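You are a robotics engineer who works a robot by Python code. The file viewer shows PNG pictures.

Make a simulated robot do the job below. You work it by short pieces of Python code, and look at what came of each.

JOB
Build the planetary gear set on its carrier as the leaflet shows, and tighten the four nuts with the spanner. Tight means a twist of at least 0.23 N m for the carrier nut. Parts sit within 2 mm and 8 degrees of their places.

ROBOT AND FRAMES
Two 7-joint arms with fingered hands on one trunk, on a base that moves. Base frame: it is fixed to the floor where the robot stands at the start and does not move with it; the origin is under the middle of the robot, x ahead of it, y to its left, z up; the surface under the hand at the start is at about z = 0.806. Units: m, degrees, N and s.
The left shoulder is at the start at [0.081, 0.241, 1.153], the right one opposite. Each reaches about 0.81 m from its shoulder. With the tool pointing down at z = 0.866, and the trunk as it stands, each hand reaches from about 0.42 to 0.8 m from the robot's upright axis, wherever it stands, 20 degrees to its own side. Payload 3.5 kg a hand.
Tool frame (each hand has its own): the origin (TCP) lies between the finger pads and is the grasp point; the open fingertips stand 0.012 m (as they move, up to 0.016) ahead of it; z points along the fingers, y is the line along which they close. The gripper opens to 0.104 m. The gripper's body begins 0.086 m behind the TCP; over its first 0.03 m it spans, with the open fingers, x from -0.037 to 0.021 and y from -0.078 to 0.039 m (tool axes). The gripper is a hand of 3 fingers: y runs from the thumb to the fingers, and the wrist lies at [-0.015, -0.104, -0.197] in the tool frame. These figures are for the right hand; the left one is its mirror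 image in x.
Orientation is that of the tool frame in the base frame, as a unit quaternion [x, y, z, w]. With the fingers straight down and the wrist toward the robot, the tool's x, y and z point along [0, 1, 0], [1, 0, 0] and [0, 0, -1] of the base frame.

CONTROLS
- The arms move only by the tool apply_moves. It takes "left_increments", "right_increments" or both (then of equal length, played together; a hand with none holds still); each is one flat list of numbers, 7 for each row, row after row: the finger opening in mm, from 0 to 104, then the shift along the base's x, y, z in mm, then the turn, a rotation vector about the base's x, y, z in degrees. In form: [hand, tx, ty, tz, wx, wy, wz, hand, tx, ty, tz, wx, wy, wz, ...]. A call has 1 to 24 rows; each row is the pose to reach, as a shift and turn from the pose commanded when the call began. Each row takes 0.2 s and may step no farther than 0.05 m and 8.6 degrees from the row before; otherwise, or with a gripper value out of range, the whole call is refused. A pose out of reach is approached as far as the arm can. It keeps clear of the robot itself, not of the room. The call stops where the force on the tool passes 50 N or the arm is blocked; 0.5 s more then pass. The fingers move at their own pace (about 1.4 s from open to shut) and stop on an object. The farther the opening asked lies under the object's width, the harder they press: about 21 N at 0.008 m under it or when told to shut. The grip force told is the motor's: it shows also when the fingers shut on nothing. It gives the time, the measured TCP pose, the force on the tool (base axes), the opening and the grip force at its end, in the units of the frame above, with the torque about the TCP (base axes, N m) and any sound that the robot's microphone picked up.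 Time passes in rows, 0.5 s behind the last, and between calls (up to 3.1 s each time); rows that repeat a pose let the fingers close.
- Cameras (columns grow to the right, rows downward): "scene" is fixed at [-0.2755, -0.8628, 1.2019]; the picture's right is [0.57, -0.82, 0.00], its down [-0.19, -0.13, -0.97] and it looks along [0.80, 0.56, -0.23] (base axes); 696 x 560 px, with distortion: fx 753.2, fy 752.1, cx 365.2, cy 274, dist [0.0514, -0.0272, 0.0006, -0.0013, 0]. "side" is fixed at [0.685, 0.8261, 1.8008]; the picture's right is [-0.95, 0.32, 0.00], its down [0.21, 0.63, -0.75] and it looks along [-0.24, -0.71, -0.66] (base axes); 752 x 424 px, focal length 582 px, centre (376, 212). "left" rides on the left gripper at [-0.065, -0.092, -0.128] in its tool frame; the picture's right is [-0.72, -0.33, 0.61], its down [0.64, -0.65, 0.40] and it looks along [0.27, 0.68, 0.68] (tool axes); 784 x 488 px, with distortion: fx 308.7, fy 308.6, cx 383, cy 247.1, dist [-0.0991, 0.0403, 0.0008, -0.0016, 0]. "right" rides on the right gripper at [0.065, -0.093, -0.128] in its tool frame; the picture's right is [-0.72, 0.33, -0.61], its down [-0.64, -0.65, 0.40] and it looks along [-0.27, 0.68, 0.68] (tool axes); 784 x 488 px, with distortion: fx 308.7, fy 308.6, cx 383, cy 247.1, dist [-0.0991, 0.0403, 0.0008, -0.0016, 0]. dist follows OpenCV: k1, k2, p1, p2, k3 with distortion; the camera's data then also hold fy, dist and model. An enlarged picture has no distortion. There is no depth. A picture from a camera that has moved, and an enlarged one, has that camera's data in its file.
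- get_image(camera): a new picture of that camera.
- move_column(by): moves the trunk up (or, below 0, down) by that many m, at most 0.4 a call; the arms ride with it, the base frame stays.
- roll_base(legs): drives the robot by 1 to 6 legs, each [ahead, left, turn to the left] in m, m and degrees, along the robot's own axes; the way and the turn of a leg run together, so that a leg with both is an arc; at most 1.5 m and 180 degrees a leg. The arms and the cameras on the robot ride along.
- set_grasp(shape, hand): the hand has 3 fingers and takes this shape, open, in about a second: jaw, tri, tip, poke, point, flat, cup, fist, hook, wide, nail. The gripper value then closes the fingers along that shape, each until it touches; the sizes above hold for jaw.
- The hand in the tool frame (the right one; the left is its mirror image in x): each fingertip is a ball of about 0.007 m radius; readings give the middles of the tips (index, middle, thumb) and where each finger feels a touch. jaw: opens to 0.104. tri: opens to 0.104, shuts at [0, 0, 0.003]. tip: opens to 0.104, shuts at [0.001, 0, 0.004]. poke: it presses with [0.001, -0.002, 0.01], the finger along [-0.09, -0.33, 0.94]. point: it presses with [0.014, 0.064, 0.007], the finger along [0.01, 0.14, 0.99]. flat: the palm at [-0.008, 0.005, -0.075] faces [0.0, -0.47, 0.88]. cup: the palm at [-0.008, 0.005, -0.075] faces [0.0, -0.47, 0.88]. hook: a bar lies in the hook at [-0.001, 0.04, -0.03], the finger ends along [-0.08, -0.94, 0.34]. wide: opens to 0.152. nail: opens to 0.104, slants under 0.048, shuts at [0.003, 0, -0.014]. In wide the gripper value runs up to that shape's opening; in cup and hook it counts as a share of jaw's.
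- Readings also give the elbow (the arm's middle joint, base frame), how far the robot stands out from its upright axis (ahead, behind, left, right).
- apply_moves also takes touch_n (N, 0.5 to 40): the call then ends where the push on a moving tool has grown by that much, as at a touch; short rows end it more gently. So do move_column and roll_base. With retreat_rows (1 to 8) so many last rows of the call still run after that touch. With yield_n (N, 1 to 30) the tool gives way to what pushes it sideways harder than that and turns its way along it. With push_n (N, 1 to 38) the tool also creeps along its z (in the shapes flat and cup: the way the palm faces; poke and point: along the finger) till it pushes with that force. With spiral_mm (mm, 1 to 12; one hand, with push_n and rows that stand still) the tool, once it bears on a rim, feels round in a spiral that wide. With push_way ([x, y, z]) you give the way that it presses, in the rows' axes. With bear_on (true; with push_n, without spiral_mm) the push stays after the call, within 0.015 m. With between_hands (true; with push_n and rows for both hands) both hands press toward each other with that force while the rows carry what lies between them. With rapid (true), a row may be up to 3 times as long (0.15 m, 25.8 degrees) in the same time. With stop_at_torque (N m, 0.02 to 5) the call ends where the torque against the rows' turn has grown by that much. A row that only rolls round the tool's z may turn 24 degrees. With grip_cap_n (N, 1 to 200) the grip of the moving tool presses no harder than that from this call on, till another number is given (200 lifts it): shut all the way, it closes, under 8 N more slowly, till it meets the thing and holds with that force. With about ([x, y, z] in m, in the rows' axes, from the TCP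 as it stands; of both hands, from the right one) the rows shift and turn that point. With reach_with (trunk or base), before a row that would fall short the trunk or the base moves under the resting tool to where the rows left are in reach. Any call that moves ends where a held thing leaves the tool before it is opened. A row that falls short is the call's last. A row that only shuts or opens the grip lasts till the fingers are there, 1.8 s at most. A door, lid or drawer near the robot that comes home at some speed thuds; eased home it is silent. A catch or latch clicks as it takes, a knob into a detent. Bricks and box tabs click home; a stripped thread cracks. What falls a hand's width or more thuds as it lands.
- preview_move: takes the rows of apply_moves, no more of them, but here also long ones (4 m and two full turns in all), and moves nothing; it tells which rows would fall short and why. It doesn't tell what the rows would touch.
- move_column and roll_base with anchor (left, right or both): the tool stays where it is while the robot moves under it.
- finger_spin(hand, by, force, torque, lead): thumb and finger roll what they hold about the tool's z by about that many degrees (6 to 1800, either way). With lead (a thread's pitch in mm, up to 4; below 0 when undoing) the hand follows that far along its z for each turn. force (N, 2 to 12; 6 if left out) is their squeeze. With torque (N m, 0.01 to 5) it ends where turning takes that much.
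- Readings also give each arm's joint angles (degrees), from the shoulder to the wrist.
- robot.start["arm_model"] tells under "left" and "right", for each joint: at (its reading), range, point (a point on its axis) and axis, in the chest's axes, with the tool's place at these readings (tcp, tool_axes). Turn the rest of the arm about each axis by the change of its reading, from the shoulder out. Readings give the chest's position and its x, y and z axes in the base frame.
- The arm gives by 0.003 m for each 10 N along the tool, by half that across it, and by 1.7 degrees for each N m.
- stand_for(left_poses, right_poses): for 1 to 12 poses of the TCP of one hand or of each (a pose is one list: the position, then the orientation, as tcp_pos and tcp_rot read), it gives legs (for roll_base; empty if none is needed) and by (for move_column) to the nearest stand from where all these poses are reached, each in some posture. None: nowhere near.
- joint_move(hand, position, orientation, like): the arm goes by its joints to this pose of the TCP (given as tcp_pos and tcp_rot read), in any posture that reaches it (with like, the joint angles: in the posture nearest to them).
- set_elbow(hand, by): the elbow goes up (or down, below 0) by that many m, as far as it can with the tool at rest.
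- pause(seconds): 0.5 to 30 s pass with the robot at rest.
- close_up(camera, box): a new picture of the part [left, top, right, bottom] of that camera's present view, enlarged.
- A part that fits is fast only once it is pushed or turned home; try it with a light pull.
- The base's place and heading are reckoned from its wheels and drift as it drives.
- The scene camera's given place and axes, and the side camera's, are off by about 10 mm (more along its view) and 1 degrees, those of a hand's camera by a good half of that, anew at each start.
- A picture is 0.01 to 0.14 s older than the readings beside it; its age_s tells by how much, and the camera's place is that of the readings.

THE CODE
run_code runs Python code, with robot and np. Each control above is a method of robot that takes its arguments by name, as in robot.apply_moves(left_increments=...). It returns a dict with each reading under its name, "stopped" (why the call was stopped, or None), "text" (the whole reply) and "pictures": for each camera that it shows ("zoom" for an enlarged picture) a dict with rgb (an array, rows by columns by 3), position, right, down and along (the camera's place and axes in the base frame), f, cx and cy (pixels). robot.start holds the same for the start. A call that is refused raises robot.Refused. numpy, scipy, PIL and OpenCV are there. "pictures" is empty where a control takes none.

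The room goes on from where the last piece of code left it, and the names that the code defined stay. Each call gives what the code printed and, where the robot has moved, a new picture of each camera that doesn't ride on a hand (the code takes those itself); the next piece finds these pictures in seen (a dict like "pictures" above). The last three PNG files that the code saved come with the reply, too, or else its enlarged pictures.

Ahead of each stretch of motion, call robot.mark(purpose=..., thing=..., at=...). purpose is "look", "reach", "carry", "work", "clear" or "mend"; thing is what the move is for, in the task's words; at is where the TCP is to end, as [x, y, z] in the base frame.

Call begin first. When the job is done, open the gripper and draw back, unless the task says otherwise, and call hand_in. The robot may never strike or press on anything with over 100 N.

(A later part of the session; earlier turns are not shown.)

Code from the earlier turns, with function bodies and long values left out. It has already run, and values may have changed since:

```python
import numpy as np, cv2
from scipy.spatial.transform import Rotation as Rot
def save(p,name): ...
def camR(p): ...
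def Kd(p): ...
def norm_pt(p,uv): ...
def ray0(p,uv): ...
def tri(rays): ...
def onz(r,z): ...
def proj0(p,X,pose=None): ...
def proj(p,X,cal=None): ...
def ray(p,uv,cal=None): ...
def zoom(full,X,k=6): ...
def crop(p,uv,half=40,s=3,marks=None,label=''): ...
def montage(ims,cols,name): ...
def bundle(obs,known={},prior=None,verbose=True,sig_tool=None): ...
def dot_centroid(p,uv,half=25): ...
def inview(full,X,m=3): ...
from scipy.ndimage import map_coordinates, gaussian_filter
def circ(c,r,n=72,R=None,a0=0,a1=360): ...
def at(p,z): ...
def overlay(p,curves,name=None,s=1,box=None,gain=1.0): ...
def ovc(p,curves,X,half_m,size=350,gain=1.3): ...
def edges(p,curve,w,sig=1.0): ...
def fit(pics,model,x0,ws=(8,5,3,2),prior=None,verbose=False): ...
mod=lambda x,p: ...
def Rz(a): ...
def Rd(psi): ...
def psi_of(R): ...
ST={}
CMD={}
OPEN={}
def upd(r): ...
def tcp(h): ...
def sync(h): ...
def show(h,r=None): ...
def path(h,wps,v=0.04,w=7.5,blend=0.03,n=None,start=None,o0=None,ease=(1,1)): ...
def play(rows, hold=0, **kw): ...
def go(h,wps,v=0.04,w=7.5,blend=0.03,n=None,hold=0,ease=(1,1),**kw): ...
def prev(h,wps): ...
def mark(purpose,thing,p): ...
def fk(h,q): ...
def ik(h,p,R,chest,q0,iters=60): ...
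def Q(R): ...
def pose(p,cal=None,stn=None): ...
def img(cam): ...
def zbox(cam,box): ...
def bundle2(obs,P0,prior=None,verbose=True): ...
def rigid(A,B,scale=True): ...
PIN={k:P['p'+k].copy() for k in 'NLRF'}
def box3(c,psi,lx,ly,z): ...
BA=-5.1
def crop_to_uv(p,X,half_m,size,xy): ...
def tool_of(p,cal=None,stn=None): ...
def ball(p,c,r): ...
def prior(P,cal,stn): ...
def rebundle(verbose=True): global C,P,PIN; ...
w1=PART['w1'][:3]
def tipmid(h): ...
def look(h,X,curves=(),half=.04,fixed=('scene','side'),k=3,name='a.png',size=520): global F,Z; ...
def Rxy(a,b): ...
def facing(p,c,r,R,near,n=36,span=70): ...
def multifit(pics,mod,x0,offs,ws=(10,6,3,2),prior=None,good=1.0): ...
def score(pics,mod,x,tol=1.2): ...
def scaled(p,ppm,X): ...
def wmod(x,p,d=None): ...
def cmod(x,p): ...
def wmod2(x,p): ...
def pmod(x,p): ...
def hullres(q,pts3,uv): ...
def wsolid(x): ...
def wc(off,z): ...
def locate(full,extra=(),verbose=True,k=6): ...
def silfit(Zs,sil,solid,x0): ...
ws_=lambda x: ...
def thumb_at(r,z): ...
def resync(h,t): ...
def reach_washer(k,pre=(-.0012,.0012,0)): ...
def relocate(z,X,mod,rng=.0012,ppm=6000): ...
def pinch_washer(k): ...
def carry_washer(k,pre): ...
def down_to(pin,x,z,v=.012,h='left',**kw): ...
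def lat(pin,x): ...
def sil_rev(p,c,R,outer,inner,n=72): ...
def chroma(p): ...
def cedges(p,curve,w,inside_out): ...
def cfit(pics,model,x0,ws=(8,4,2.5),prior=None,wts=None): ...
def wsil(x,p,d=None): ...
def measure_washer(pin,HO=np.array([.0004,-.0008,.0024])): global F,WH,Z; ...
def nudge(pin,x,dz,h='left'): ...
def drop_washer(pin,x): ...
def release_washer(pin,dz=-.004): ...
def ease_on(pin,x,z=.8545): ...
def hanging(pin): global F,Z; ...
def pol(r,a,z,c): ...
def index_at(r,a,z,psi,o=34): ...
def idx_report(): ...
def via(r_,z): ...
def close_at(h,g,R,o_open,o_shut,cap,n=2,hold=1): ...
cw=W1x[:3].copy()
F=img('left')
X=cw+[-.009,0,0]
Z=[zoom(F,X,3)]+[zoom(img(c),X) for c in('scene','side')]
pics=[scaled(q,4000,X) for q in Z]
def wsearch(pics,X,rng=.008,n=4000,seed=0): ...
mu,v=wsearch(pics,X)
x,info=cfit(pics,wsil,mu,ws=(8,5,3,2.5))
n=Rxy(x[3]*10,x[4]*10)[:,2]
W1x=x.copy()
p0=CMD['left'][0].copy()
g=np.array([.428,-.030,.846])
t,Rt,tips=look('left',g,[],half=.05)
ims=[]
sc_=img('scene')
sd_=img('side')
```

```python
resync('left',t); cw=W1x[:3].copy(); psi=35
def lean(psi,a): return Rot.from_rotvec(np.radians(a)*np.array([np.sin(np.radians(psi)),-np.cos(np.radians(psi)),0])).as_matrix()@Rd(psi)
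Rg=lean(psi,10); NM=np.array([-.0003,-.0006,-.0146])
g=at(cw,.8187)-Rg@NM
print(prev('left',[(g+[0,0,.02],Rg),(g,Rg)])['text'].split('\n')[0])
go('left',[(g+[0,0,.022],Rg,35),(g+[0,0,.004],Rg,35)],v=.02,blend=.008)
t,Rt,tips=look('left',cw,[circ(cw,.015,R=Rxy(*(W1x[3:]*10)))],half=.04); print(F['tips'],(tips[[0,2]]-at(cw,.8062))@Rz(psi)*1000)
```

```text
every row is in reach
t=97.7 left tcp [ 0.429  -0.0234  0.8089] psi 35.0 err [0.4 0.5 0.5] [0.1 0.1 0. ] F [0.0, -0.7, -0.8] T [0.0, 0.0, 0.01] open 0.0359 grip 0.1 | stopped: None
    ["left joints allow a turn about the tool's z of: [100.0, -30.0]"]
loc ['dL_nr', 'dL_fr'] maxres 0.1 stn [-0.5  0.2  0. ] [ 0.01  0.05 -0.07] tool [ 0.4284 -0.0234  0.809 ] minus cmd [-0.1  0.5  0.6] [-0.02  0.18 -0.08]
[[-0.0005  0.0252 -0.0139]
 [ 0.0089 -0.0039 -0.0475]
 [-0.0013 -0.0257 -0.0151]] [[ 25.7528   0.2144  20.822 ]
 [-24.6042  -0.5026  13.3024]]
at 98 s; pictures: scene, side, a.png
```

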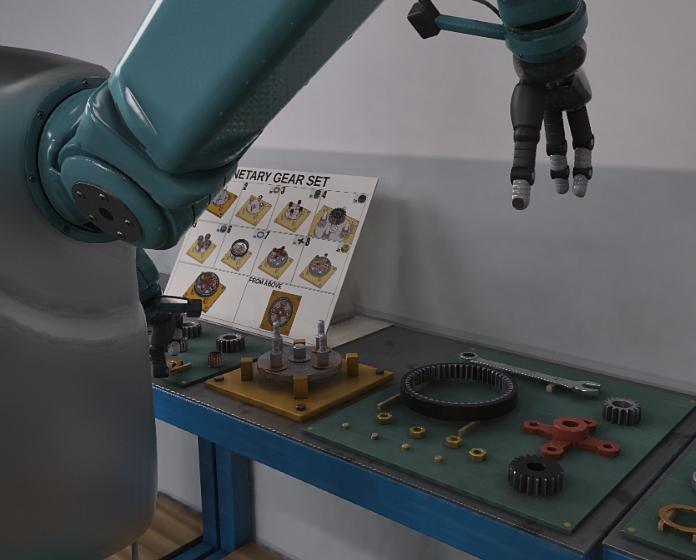

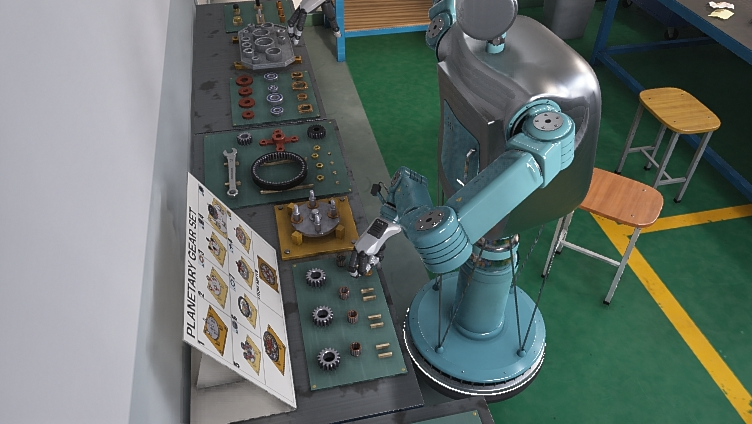

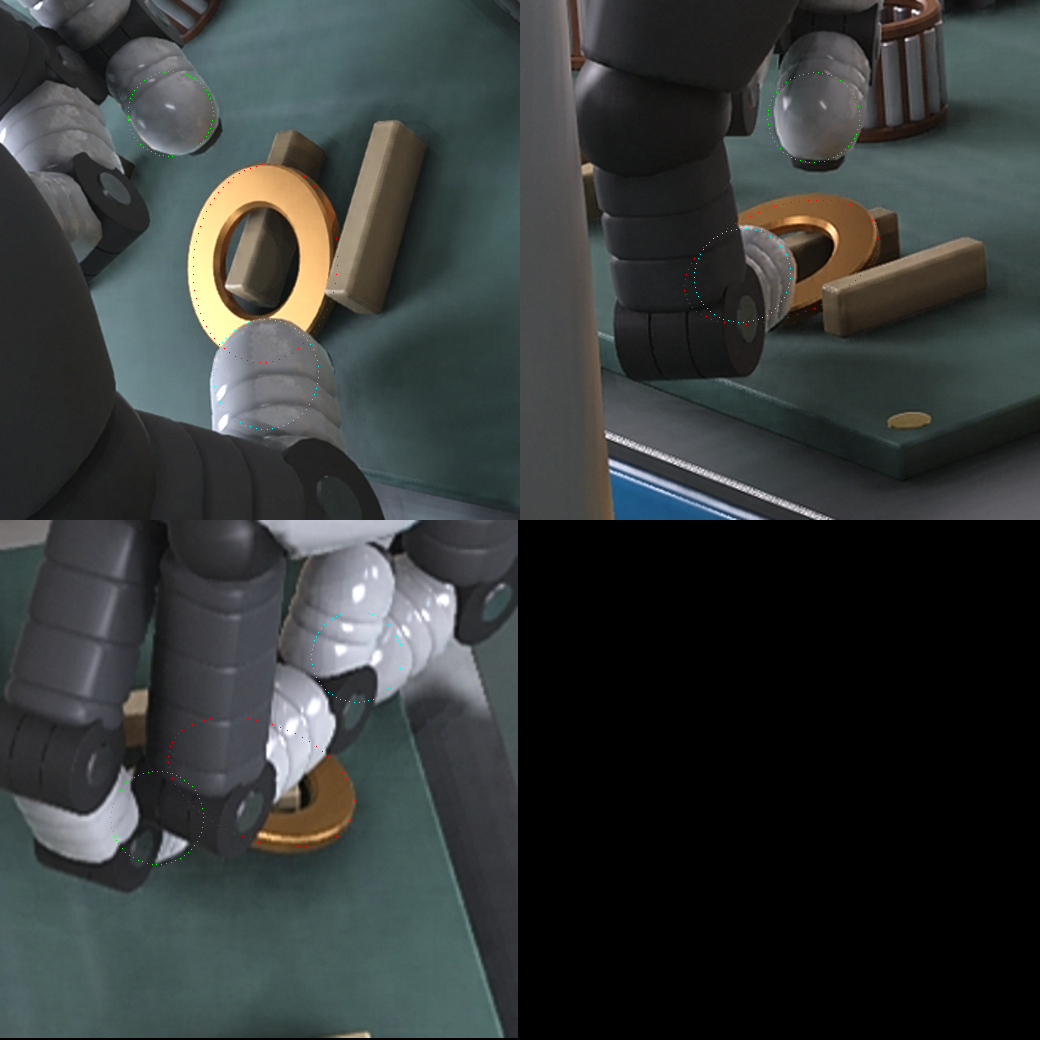

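```python
resync('left',t); p0=CMD['left'][0].copy()
r=go('left',[(p0+[0,0,-.0035],None,None)],n=2,hold=4,push_n=3,push_way=[0,0,-1]); print(r.get('left_touch'),r.get('left_mean force'))
t,Rt,tips=look('left',cw,[circ(cw,.015,R=Rxy(*(W1x[3:]*10)))],half=.04); print(F['tips'],(tips[[0,2]]-at(cw,.8062))@Rz(psi)*1000)
```

```text
t=99.4 left tcp [ 0.4299 -0.0242  0.8033] psi 34.9 err [ 1.5 -0.8 -2.2] [ 0.   0.1 -0.1] F [0.1, -0.1, 2.1] T [-0.01, 0.04, -0.01] open 0.0358 grip 0.1 | stopped: None
    ["left joints allow a turn about the tool's z of: [100.0, -30.0]"]
[None, None, [0.0033, -0.0282, -0.0075]] [-0.76, -0.12, 2.77]
loc ['dL_nr', 'dL_fr'] maxres 0.1 stn [-0.5  0.1 -0.8] [-0.    0.06 -0.04] tool [ 0.4282 -0.0237  0.8037] minus cmd [-1.7  0.5  0.4] [-0.02  0.11 -0.01]
[[-0.0005  0.0252 -0.0139]
 [ 0.0089 -0.0039 -0.0475]
 [-0.001  -0.0267 -0.0154]] [[ 25.4352   0.0448  15.5344]
 [-25.9634  -0.3067   8.1742]]
at 99 s; pictures: scene, side, a.png
```

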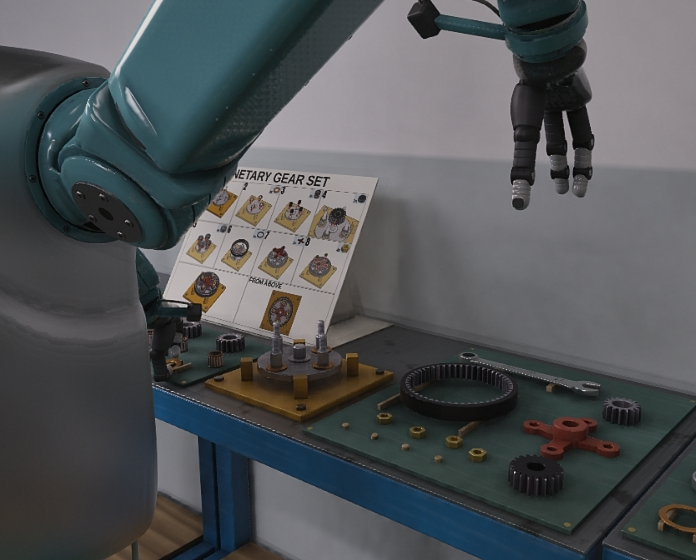

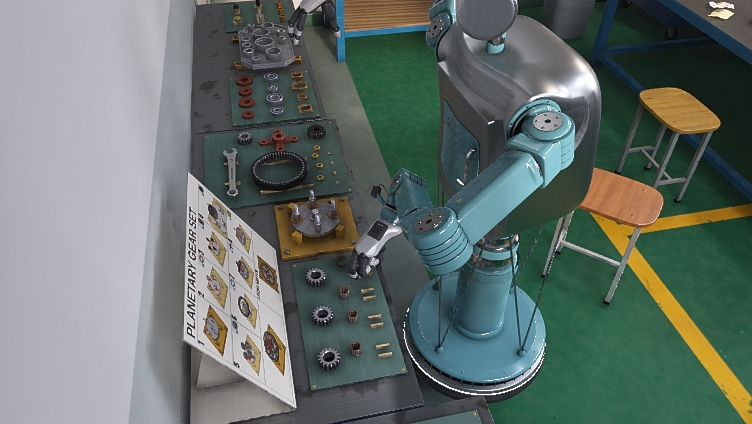

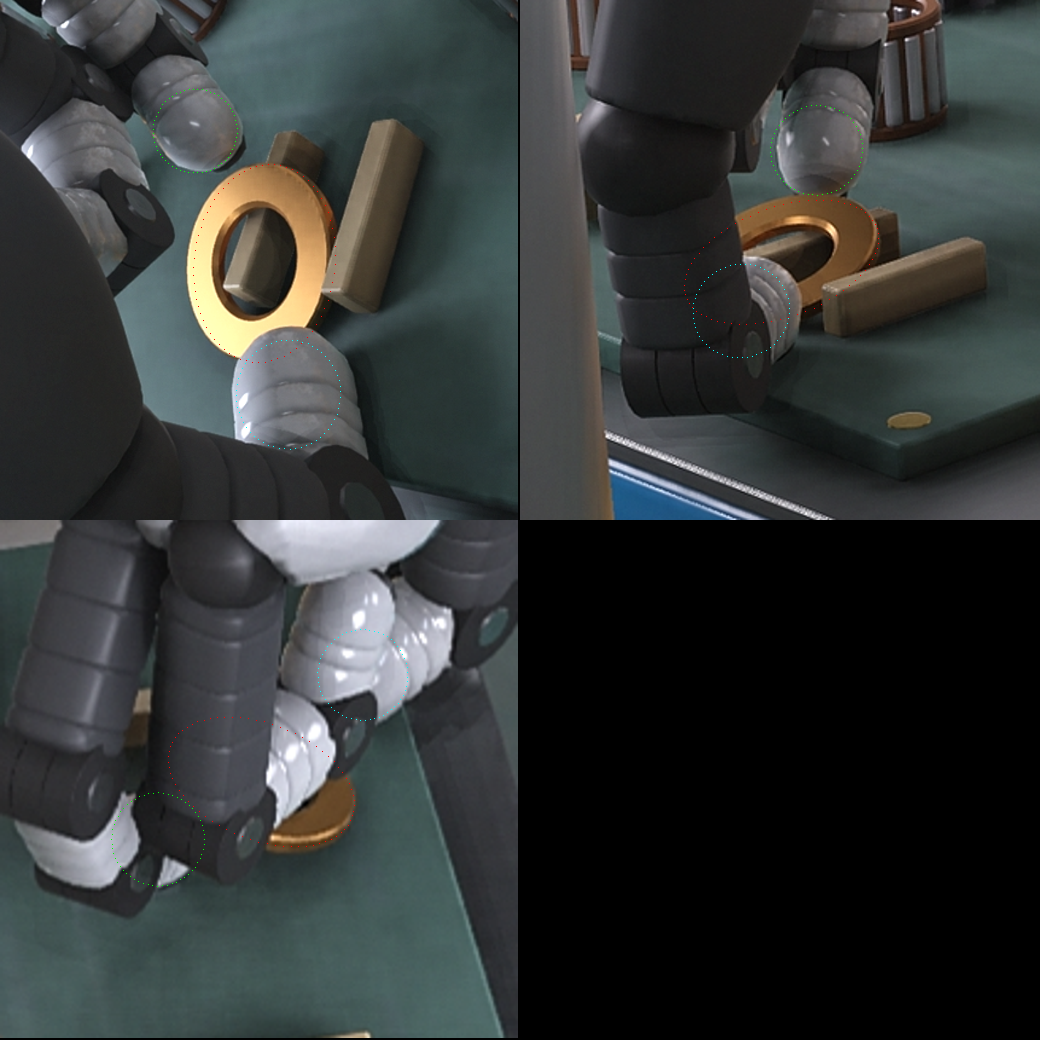

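```python
resync('left',t)
r=play({'left':np.array([[0,0,0,0,0,0,0.]])},hold=1,push_n=3,push_way=[0,0,-1],grip_cap_n=5); print(ST['left_fingertips'],r.get('left_touch'),r.get('left_mean force'))
t,Rt,tips=look('left',cw,[circ(cw,.015,R=Rxy(*(W1x[3:]*10)))],half=.03); print((tips[[0,2]]-at(cw,.8062))@Rz(psi)*1000)
```

```text
t=101.1 left tcp [ 0.4285 -0.0245  0.8031] psi 34.9 err [ 0.3 -0.8 -0.6] [0. 0. 0.] F [-0.3, 0.5, 4.1] T [-0.07, 0.08, -0.02] open 0.0241 grip 5.1 | stopped: None
    ["left joints allow a turn about the tool's z of: [100.0, -30.0]"]
[[-0.0023, 0.0188, -0.014], [0.0083, -0.0028, -0.0556], [-0.0022, -0.021, -0.0148]] [[-0.0018, 0.0136, -0.0126], None, [0.0008, -0.0178, -0.0075]] [-0.72, -0.35, 3.82]
loc ['dL_nr', 'dL_fr'] maxres 0.1 stn [-0.4  0.1 -0.7] [-0.    0.05 -0.03] tool [ 0.4281 -0.0242  0.8032] minus cmd [-0.4  0.3  0.1] [-0.06  0.11 -0.02]
[[ 18.7093  -2.0571  14.0185]
 [-20.6479  -1.842    8.0478]]
at 101 s; pictures: scene, side, a.png
```

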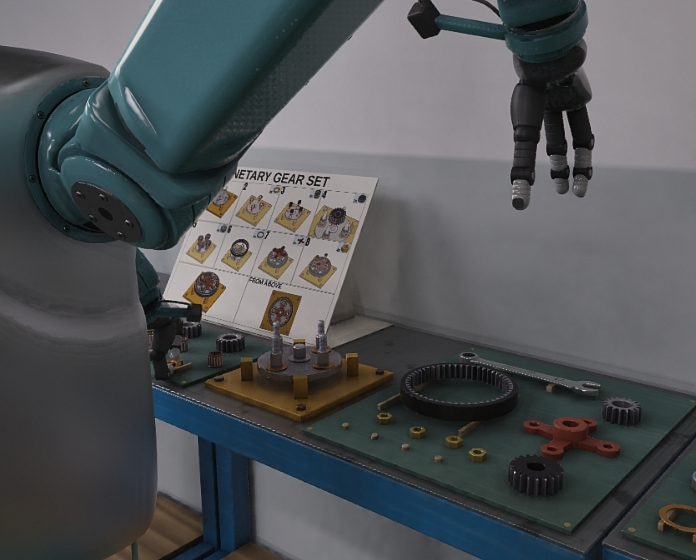

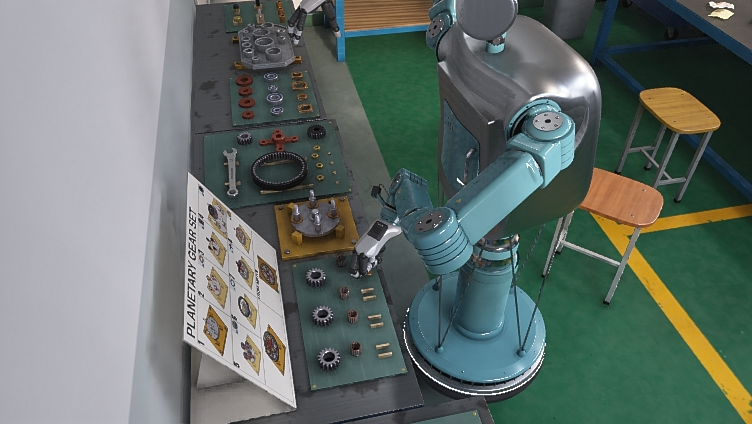

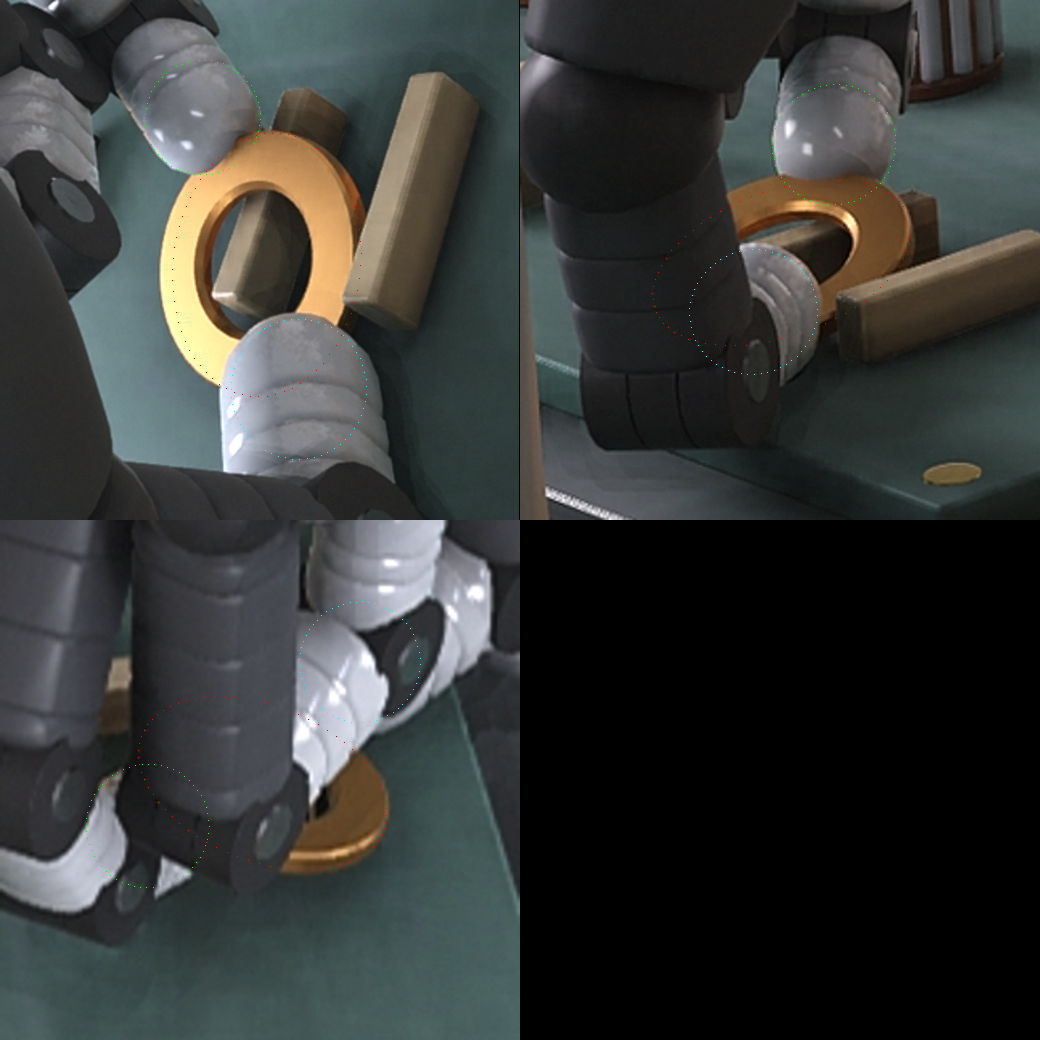

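```python
resync('left',t); p0=CMD['left'][0].copy()
mark('carry','washer',at(PIN['L'],.85))
r=go('left',[(p0+[0,0,.020],None,None)],v=.006)
print(ST['left_fingertips'],r.get('left_touch'))
F=img('left'); t,Rt=locate(F); X=cw+[0,0,.0195]
Z=[zoom(F,X,3)]+[zoom(img(c),X) for c in('scene','side')]; pics=[scaled(q,4000,X) for q in Z]
mu,v=wsearch(pics,X,rng=.004); x,info=cfit(pics,wsil,mu,ws=(8,5,3,2.5)); WH=Rt.T@(x[:3]-t); WN=Rt.T@Rxy(*(x[3:]*10))[:,2]; print(v,info,WH*1000,WN)
montage([ovc(q,wsil(x,q),X,.035,size=450) for q in Z],3,'a.png')
```

```text
t=102.6 left tcp [ 0.4298 -0.024   0.8166] psi 34.9 err [ 1.7  0.2 -6.6] [0. 0. 0.] F [-0.5, 0.9, -0.7] T [-0.03, 0.02, 0.01] open 0.0147 grip 4.7 | stopped: stopped in row 6 (left hand): the held thing left the tool; the commanded pose is now the measured one
    ["left joints allow a turn about the tool's z of: [100.0, -30.0]", 'stopped in row 6 (left hand): the held thing left the tool; the commanded pose is now the measured one']
[[-0.0038, 0.0112, -0.0152], [0.0099, -0.0024, -0.056], [-0.0029, -0.0156, -0.0166]] None
loc ['dL_nr', 'dL_fr'] maxres 0.0 stn [-0.6  0.1 -1. ] [-0.01  0.02  0.04] tool [ 0.4275 -0.023   0.816 ] minus cmd [-2.3  1.  -0.6] [-0.    0.01 -0.02]
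0.3499132 [(1, 0.0), (0, None), (51, 0.13)] [ 5.3311  7.5803 -7.5863] [ 0.1235 -0.1477 -0.9813]
at 103 s; pictures: scene, side, a.png
```

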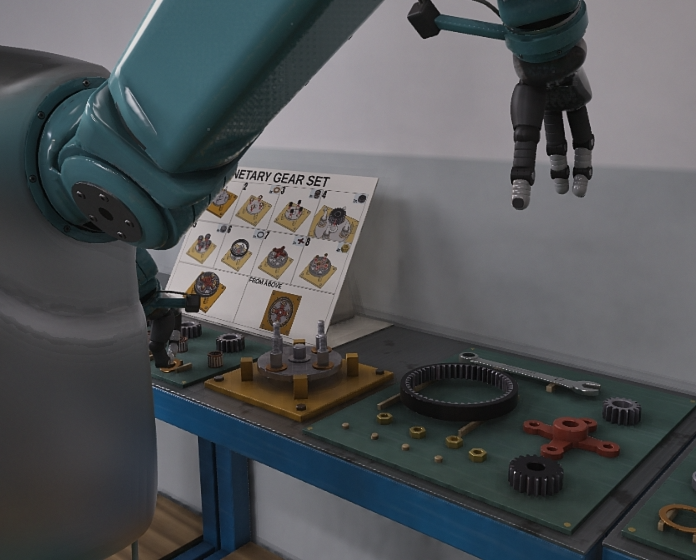

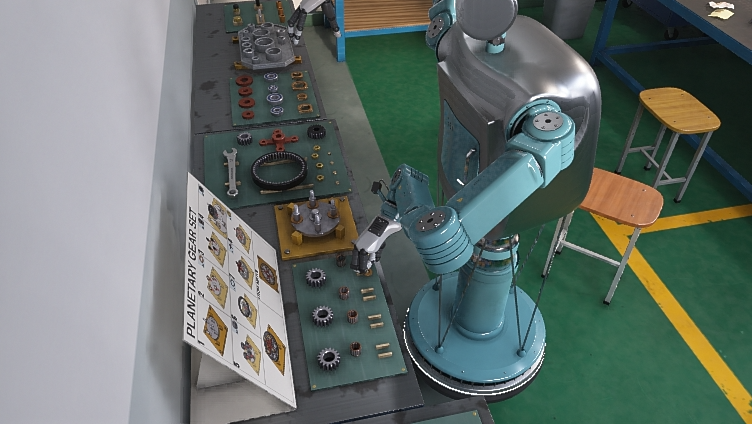

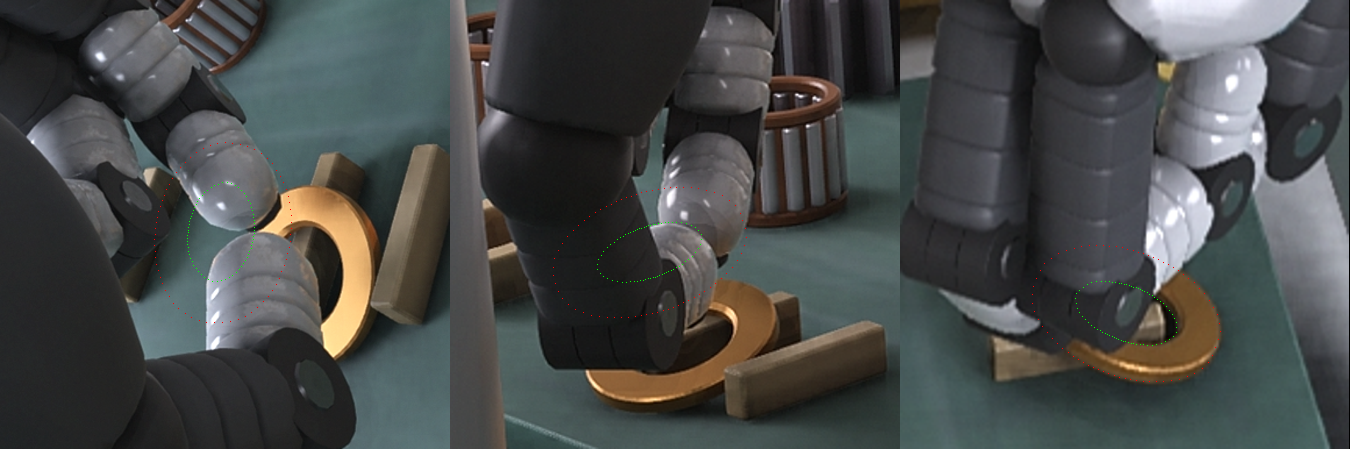

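```python
CMD['left']=(t,Rt); OPEN['left']=0
X=cw
Z=[zoom(F,X,3)]+[zoom(img(c),X) for c in('scene','side')]; pics=[scaled(q,4000,X) for q in Z]
mu,v=wsearch(pics,X,rng=.004); x,info=cfit(pics,wsil,mu,ws=(8,5,3,2.5)); n=Rxy(x[3]*10,x[4]*10)[:,2]
print(v,info,x[:3],'rel rests',Rz(5.1)@(x[:3]-at(w1,.8062))*1000,'tilt',np.degrees(np.arccos(n[2])),'low az',np.degrees(np.arctan2(n[1],n[0])))
rests=[box3(w1+Rz(BA)@[0,s*.0115,0],BA,.014,.002,.8142) for s in(1,-1)]
montage([ovc(q,wsil(x,q)+rests,X,.03,size=520) for q in Z],2,'a.png'); W1x=x.copy()
```

```text
1.1535931 [(39, 0.58), (35, 0.61), (58, 0.28)] [ 0.4259 -0.0253  0.8127] rel rests [-8.7872  8.6285  6.5106] tilt 18.930448578091315 low az -166.5350665607539
at 103 s; pictures: a.png
```

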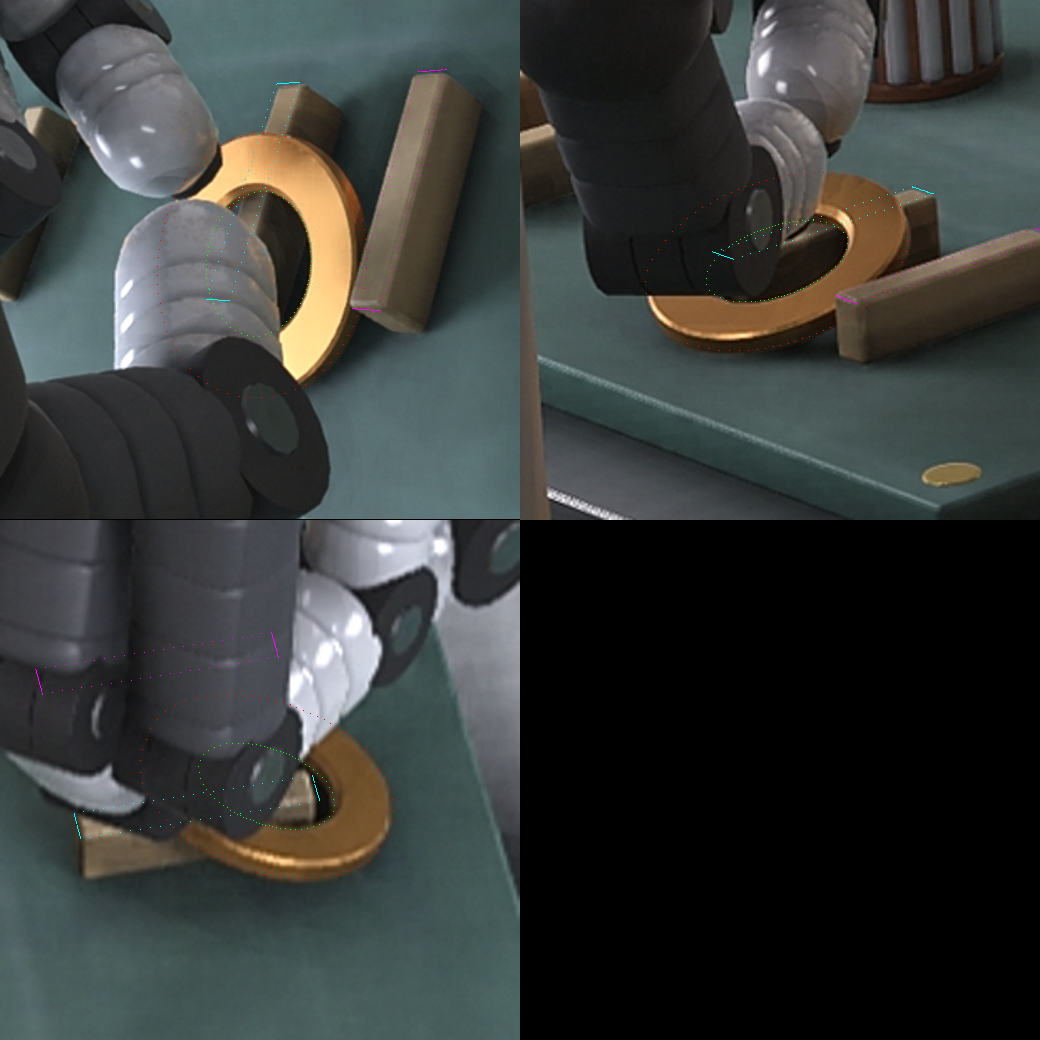

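```python
RB=Rz(BA); OB=at(w1,.8062)
def B(x,y,z): return OB+RB@np.array([x,y,z])/1000
def toB(X): return (np.array(X)-OB)@RB*1000
Rg=lean(25,6); IXO=np.array([-.001,.0579,.0034])
g=B(2.3,10.9,24)-Rg@IXO; p0=CMD['left'][0].copy()
print(prev('left',[(p0+[0,0,.02],Rg),(g+[0,0,.01],Rg),(g-[0,0,.007],Rg)])['text'].split('\n')[0])
mark('mend','leaning washer',g)
go('left',[(p0+[-.005,0,.026],None,30),(g+[0.012,0.005,.016],Rg,70)],v=.025,blend=.008)
r=upd(robot.set_grasp(shape='tip',hand='left')); OPEN['left']=104
IXO=np.array(ST['left_fingertips'][0]); print(IXO)
g=B(2.3,10.9,24)-Rg@IXO
go('left',[(g+[0,0,.008],Rg,104),(g,Rg,104)],v=.012,blend=.004)
F=img('left'); t,Rt=locate(F); ix=t+Rt@F['tips'][0]; print(toB(ix))
X=B(0,10,12); Z=[zoom(F,X,4)]+[zoom(img(c),X) for c in('scene','side')]
montage([ovc(q,wsil(W1x,q)+[ball(q,ix,.007)]+rests,X,.03,size=520) for q in Z],2,'a.png')
```

```text
every row is in reach
t=104.4 left tcp [ 0.3962 -0.0423  0.8447] psi 25.0 err [-0.   0.3  1.2] [-0.  -0.2 -0.1] F [-0.1, -0.1, 0.1] T [-0.03, 0.0, -0.04] open 0.0579 grip 0.0 | stopped: None
    ["left joints allow a turn about the tool's z of: [90.0, -40.0]"]
[0.0004 0.0574 0.002 ]
t=106.5 left tcp [ 0.3855 -0.0487  0.827 ] psi 25.0 err [ 0.1 -0.1  0.8] [-0.1 -0.3 -0.1] F [-0.5, 0.5, 0.3] T [0.04, 0.0, 0.02] open 0.0993 grip 0.0 | stopped: None
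    ["left joints allow a turn about the tool's z of: [90.0, -30.0]"]
loc ['dL_nr', 'dL_fr'] maxres 0.1 stn [-1.  -0.6 -2.1] [-0.03  0.05  0.04] tool [ 0.3849 -0.0487  0.8266] minus cmd [-0.6 -0.1  0.4] [ 0.02 -0.11 -0.06]
[ 3.9537  9.6454 24.8917]
at 106 s; pictures: scene, side, a.png
```

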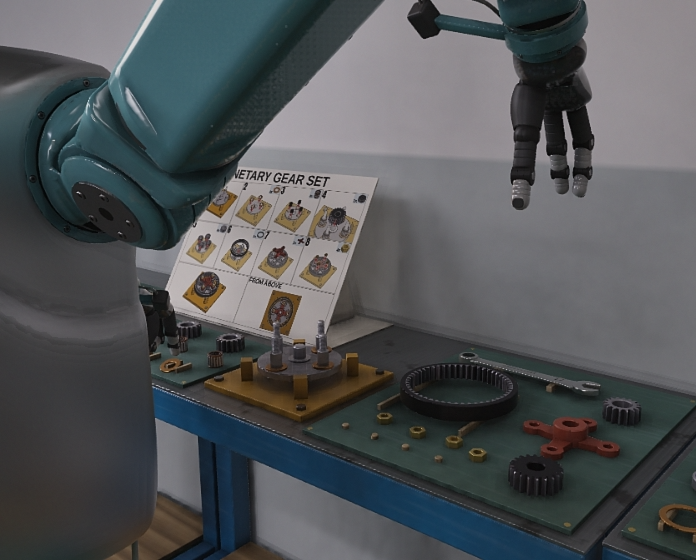

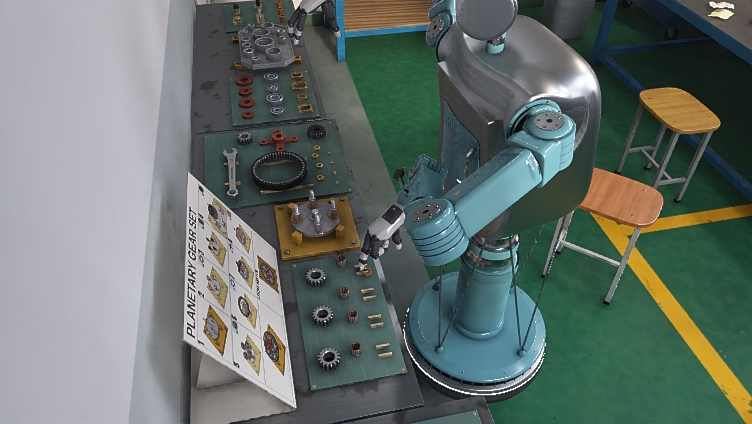

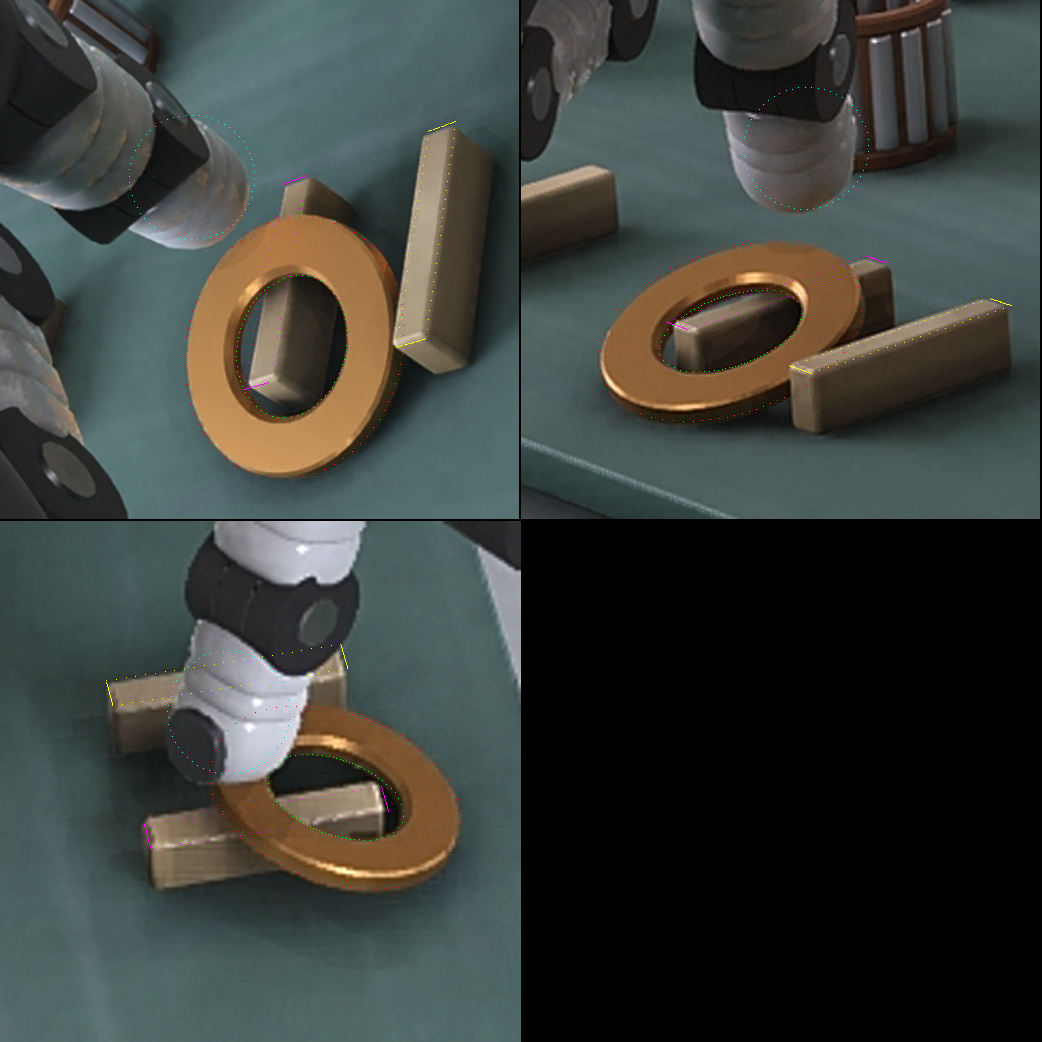

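```python
resync('left',t); IXT=Rt.T@(B(3.2,11.2,24.9)-t); print(IXT)
def fin(x,y,z): return (CMD['left'][0]+B(x,y,z)-(CMD['left'][0]+Rt@IXT),None,None)
r=go('left',[fin(2.0,10.9,21.5),fin(2.5,10.9,16.9)],v=.002,blend=.001,hold=2); print(r.get('left_touch'),r.get('left_mean force'))
def look_w1(guess=None):
    global F,Z,t,Rt,W1x
    F=img('left'); t,Rt=locate(F); ix=t+Rt@IXT; X=B(-3,9,9); Z=[zoom(F,X,4)]+[zoom(img(c),X) for c in('scene','side')]; pics=[scaled(q,4000,X) for q in Z]
    mu,v=wsearch(pics,B(*guess),rng=.004); x,info=cfit(pics,wsil,mu,ws=(8,5,3,2.5)); n=Rxy(x[3]*10,x[4]*10)[:,2]; W1x=x
    print('finger',toB(ix).round(1),'washer',toB(x[:3]).round(1),'tilt %.1f low az %.0f'%(np.degrees(np.arccos(n[2])),np.degrees(np.arctan2(n[1],n[0]))),info)
    montage([ovc(q,wsil(x,q)+[ball(q,ix,.007)]+rests,X,.03,size=450) for q in Z],3,'a.png')
look_w1((-8.8,8.6,9.5))
```

```text
[0.0001 0.0589 0.0018]
t=108.6 left tcp [ 0.3867 -0.0491  0.8184] psi 25.0 err [ 2.6 -0.2 -0.2] [-0.1 -0.3 -0.1] F [0.2, -1.4, 1.7] T [0.01, -0.04, -0.02] open 0.0918 grip 0.1 | stopped: None
    ["left joints allow a turn about the tool's z of: [100.0, -30.0]"]
[[0.0, 0.0582, 0.0081], None, None] [-0.22, 0.14, 0.39]
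loc ['dL_nr', 'dL_fr'] maxres 0.3 stn [ 0.2  0.7 -0.8] [ 0.   -0.02  0.15] tool [ 0.3844 -0.0488  0.8191] minus cmd [0.2 0.1 0.5] [-0.08 -0.25 -0.02]
finger [ 2.7 11.1 17.5] washer [-9.4  7.7  8.1] tilt 2.3 low az -91 [(85, 0.27), (8, 1.36), (56, 1.26)]
at 112 s; pictures: scene, side, a.png
```

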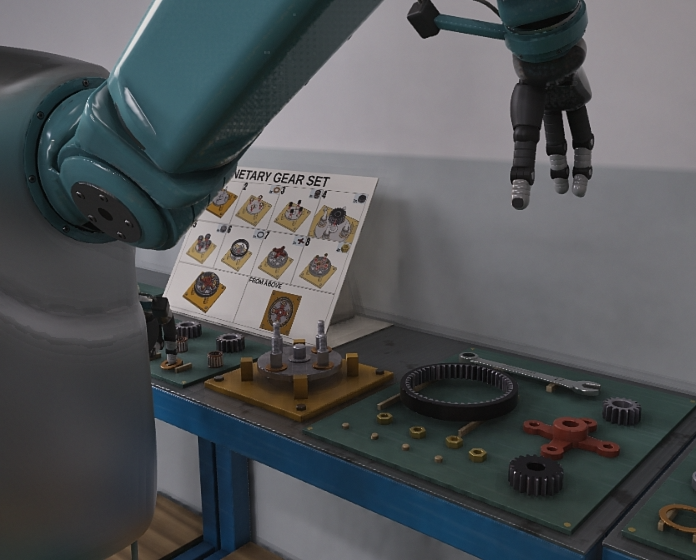

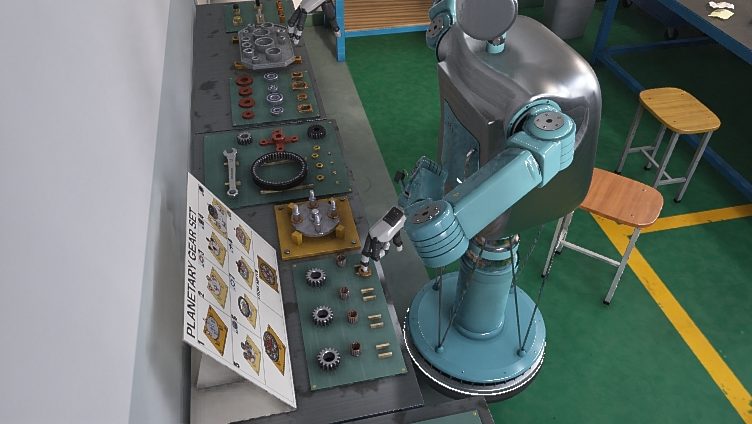

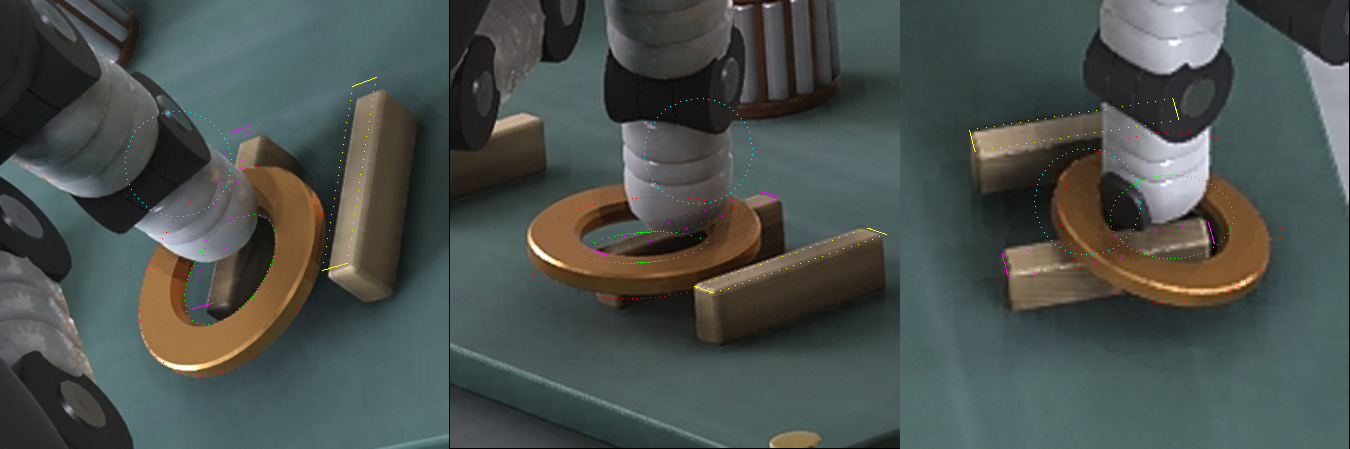

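```python
r=upd(robot.get_image(camera='left')); print(r['text'][:900])
look_w1((-8.8,8.6,8))
```

```text
taken
loc ['dL_nr', 'dL_fr'] maxres 0.1 stn [ 0.  -0.6  0.1] [-0.01 -0.02  0.  ] tool [ 0.3842 -0.0491  0.8188] minus cmd [ 0.1 -0.1  0.2] [-0.1  -0.21 -0.03]
finger [ 2.6 10.8 17.1] washer [-6.1  9.2  7.3] tilt 24.2 low az -134 [(79, 0.48), (46, 0.46), (78, 0.31)]
at 118 s; pictures: a.png
```

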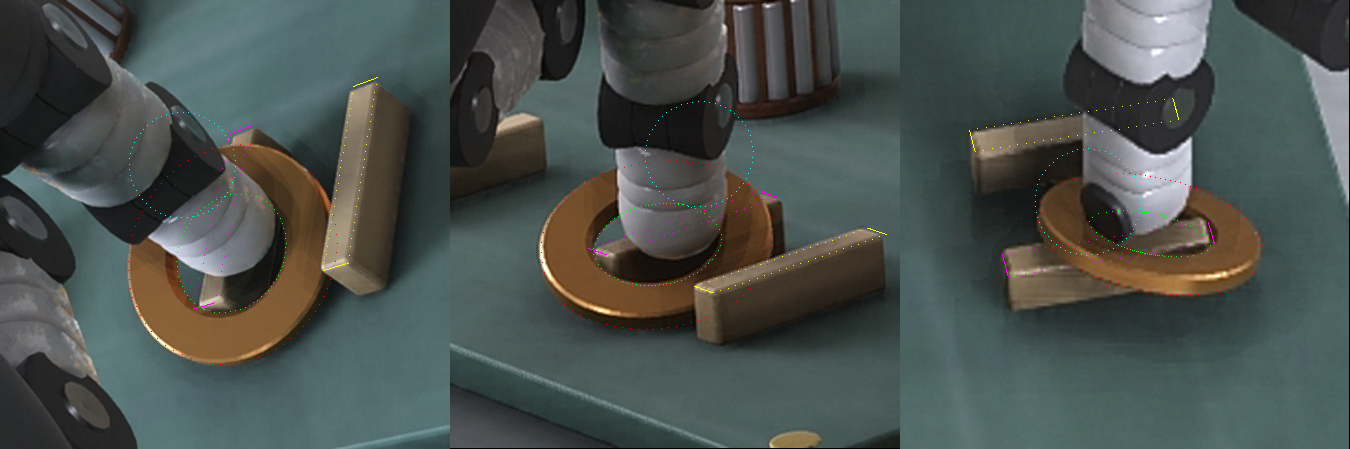

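```python
r=upd(robot.pause(seconds=.5)); print(r['text'][:800])
IXT=np.array(ST['left_fingertips'][0])
look_w1((-6,9.2,7.3))
```

```text
clock: 120.7
left_tcp_pos: [0.3862, -0.0496, 0.8181]
left_tcp_rot: [0.537, 0.842, 0.045, 0.03]
left_wrist_force: [-1.6, -0.2, 0.9]
left_mean force: [0.15, -0.65, 1.0]
left_ft_torque: [0.0, -0.02, -0.02]
left_opening: 0.0904
left_finger_force: 0.1
left_shape: tip
left_fingertips: [[-0.0004, 0.0483, 0.0041], [0.0093, -0.0039, -0.0465], [-0.0001, -0.0587, 0.0024]]
left_touch: [[-0.0008, 0.0529, 0.0102], -, -]
left_joint angles: [89.1, 26.4, -116.9, 135.4, 32.0, -109.2, 138.7]
left_elbow: [0.3571, 0.1628, 1.0828]
right_tcp_pos: [0.3863, -0.6046, 1.1107]
right_tcp_rot: [0.706, 0.708, 0.0, 0.0]
right_wrist_force: [0.4, 0.5, 0.1]
right_mean force: [-0.26, -0.47, 0.0]
right_ft_torque: [0.02, -0.01, 0.03]
right_opening: 0.1034
right_finger_force: 0.0
right_shape: jaw
right_fingertips: [[0.0063, 0.0
loc ['dL_nr', 'dL_fr'] maxres 0.0 stn [-0.2 -0.3  0.1] [-0.   -0.01 -0.01] tool [ 0.3841 -0.0488  0.8188] minus cmd [-0.1  0.2  0.2] [-0.08 -0.19 -0.11]
finger [-6.2  5.4 13.7] washer [-6.2  9.6  7.1] tilt 21.4 low az -145 [(80, 0.42), (45, 0.37), (83, 0.38)]
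at 124 s; pictures: scene, side, a.png
```

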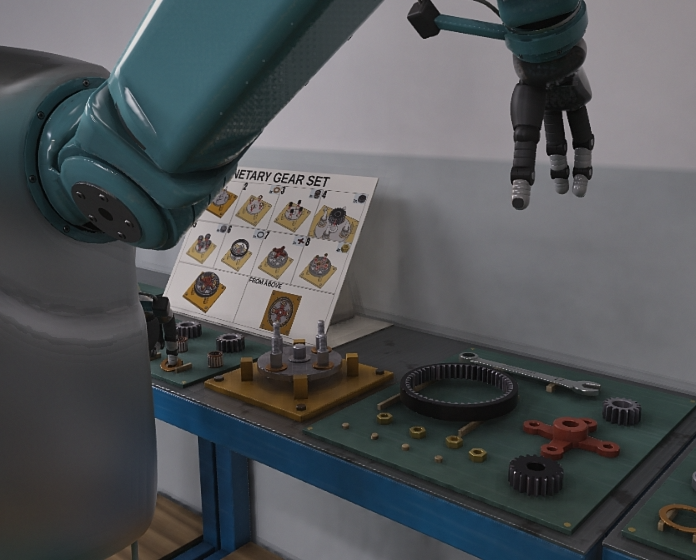

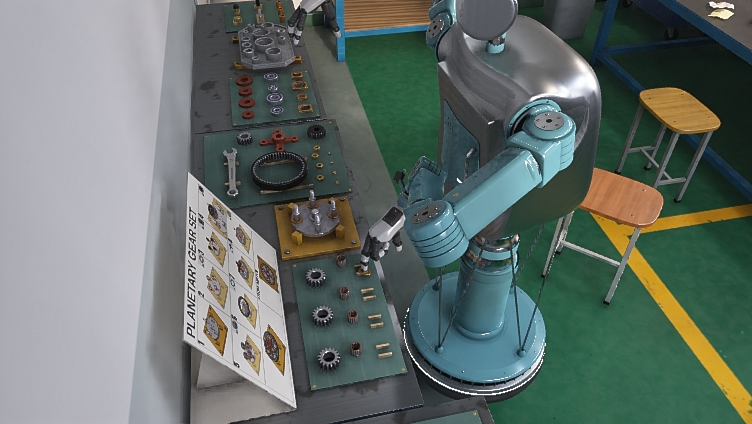

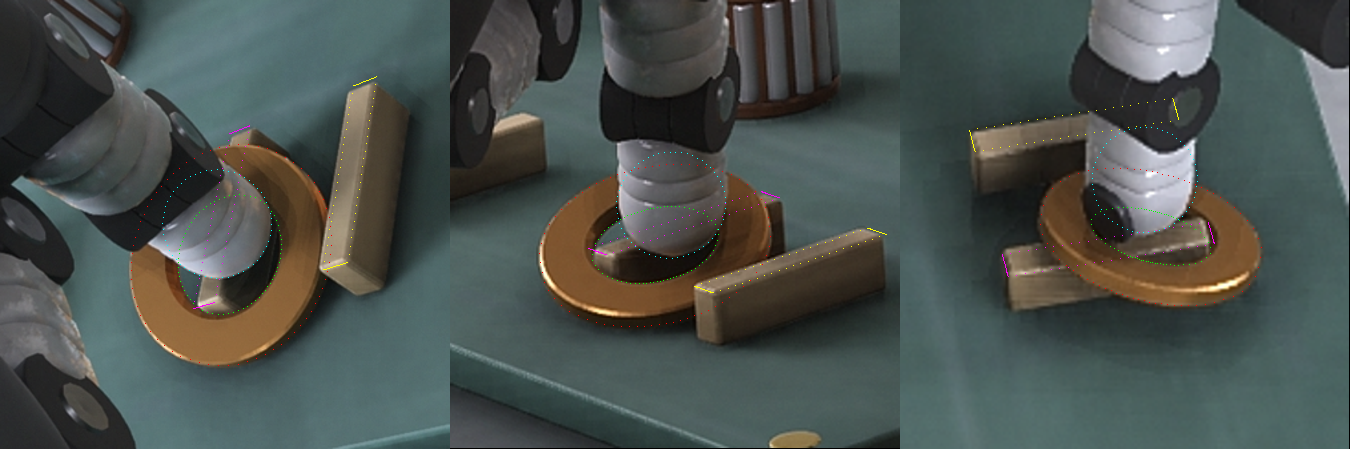

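```python
resync('left',t); p0=CMD['left'][0].copy()
go('left',[(p0+[0,0,.022],None,104)],v=.008,grip_cap_n=200)
r=upd(robot.set_grasp(shape='point',hand='left')); print(ST['left_opening'],ST['left_fingertips'])
IXT=np.array(ST['left_fingertips'][0])
look_w1((-6,9.6,7.1)); resync('left',t)
ix=t+Rt@IXT
montage([ovc(q,[ball(q,ix,.007)],ix,.03,size=450) for q in [zoom(F,ix,4)]+[zoom(img(c),ix) for c in('scene','side')]],3,'b.png')
```

```text
t=127.9 left tcp [ 0.3856 -0.0501  0.8397] psi 25.0 err [ 1.5 -1.3 -1.1] [-0.  -0.2  0. ] F [0.1, -0.9, 0.5] T [0.01, 0.0, -0.04] open 0.0949 grip 0.1 | stopped: None
    ["left joints allow a turn about the tool's z of: [90.0, -30.0]"]
0.0 [[-0.0144, 0.062, 0.0019], [0.0099, -0.0085, -0.0521], [-0.0176, 0.0332, -0.0266]]
loc ['dL_nr', 'dL_fr'] maxres 0.1 stn [-1.1  0.8  0.1] [ 0.02 -0.01  0.06] tool [ 0.3846 -0.0496  0.8402] minus cmd [ 0.5 -0.8 -0.6] [-0.13 -0.19 -0.11]
finger [13.  -0.8 38.7] washer [-6.5 10.3  6.4] tilt 20.0 low az 176 [(105, 0.54), (87, 0.23), (118, 0.42)]
at 130 s; pictures: scene, side, a.png, b.png
```

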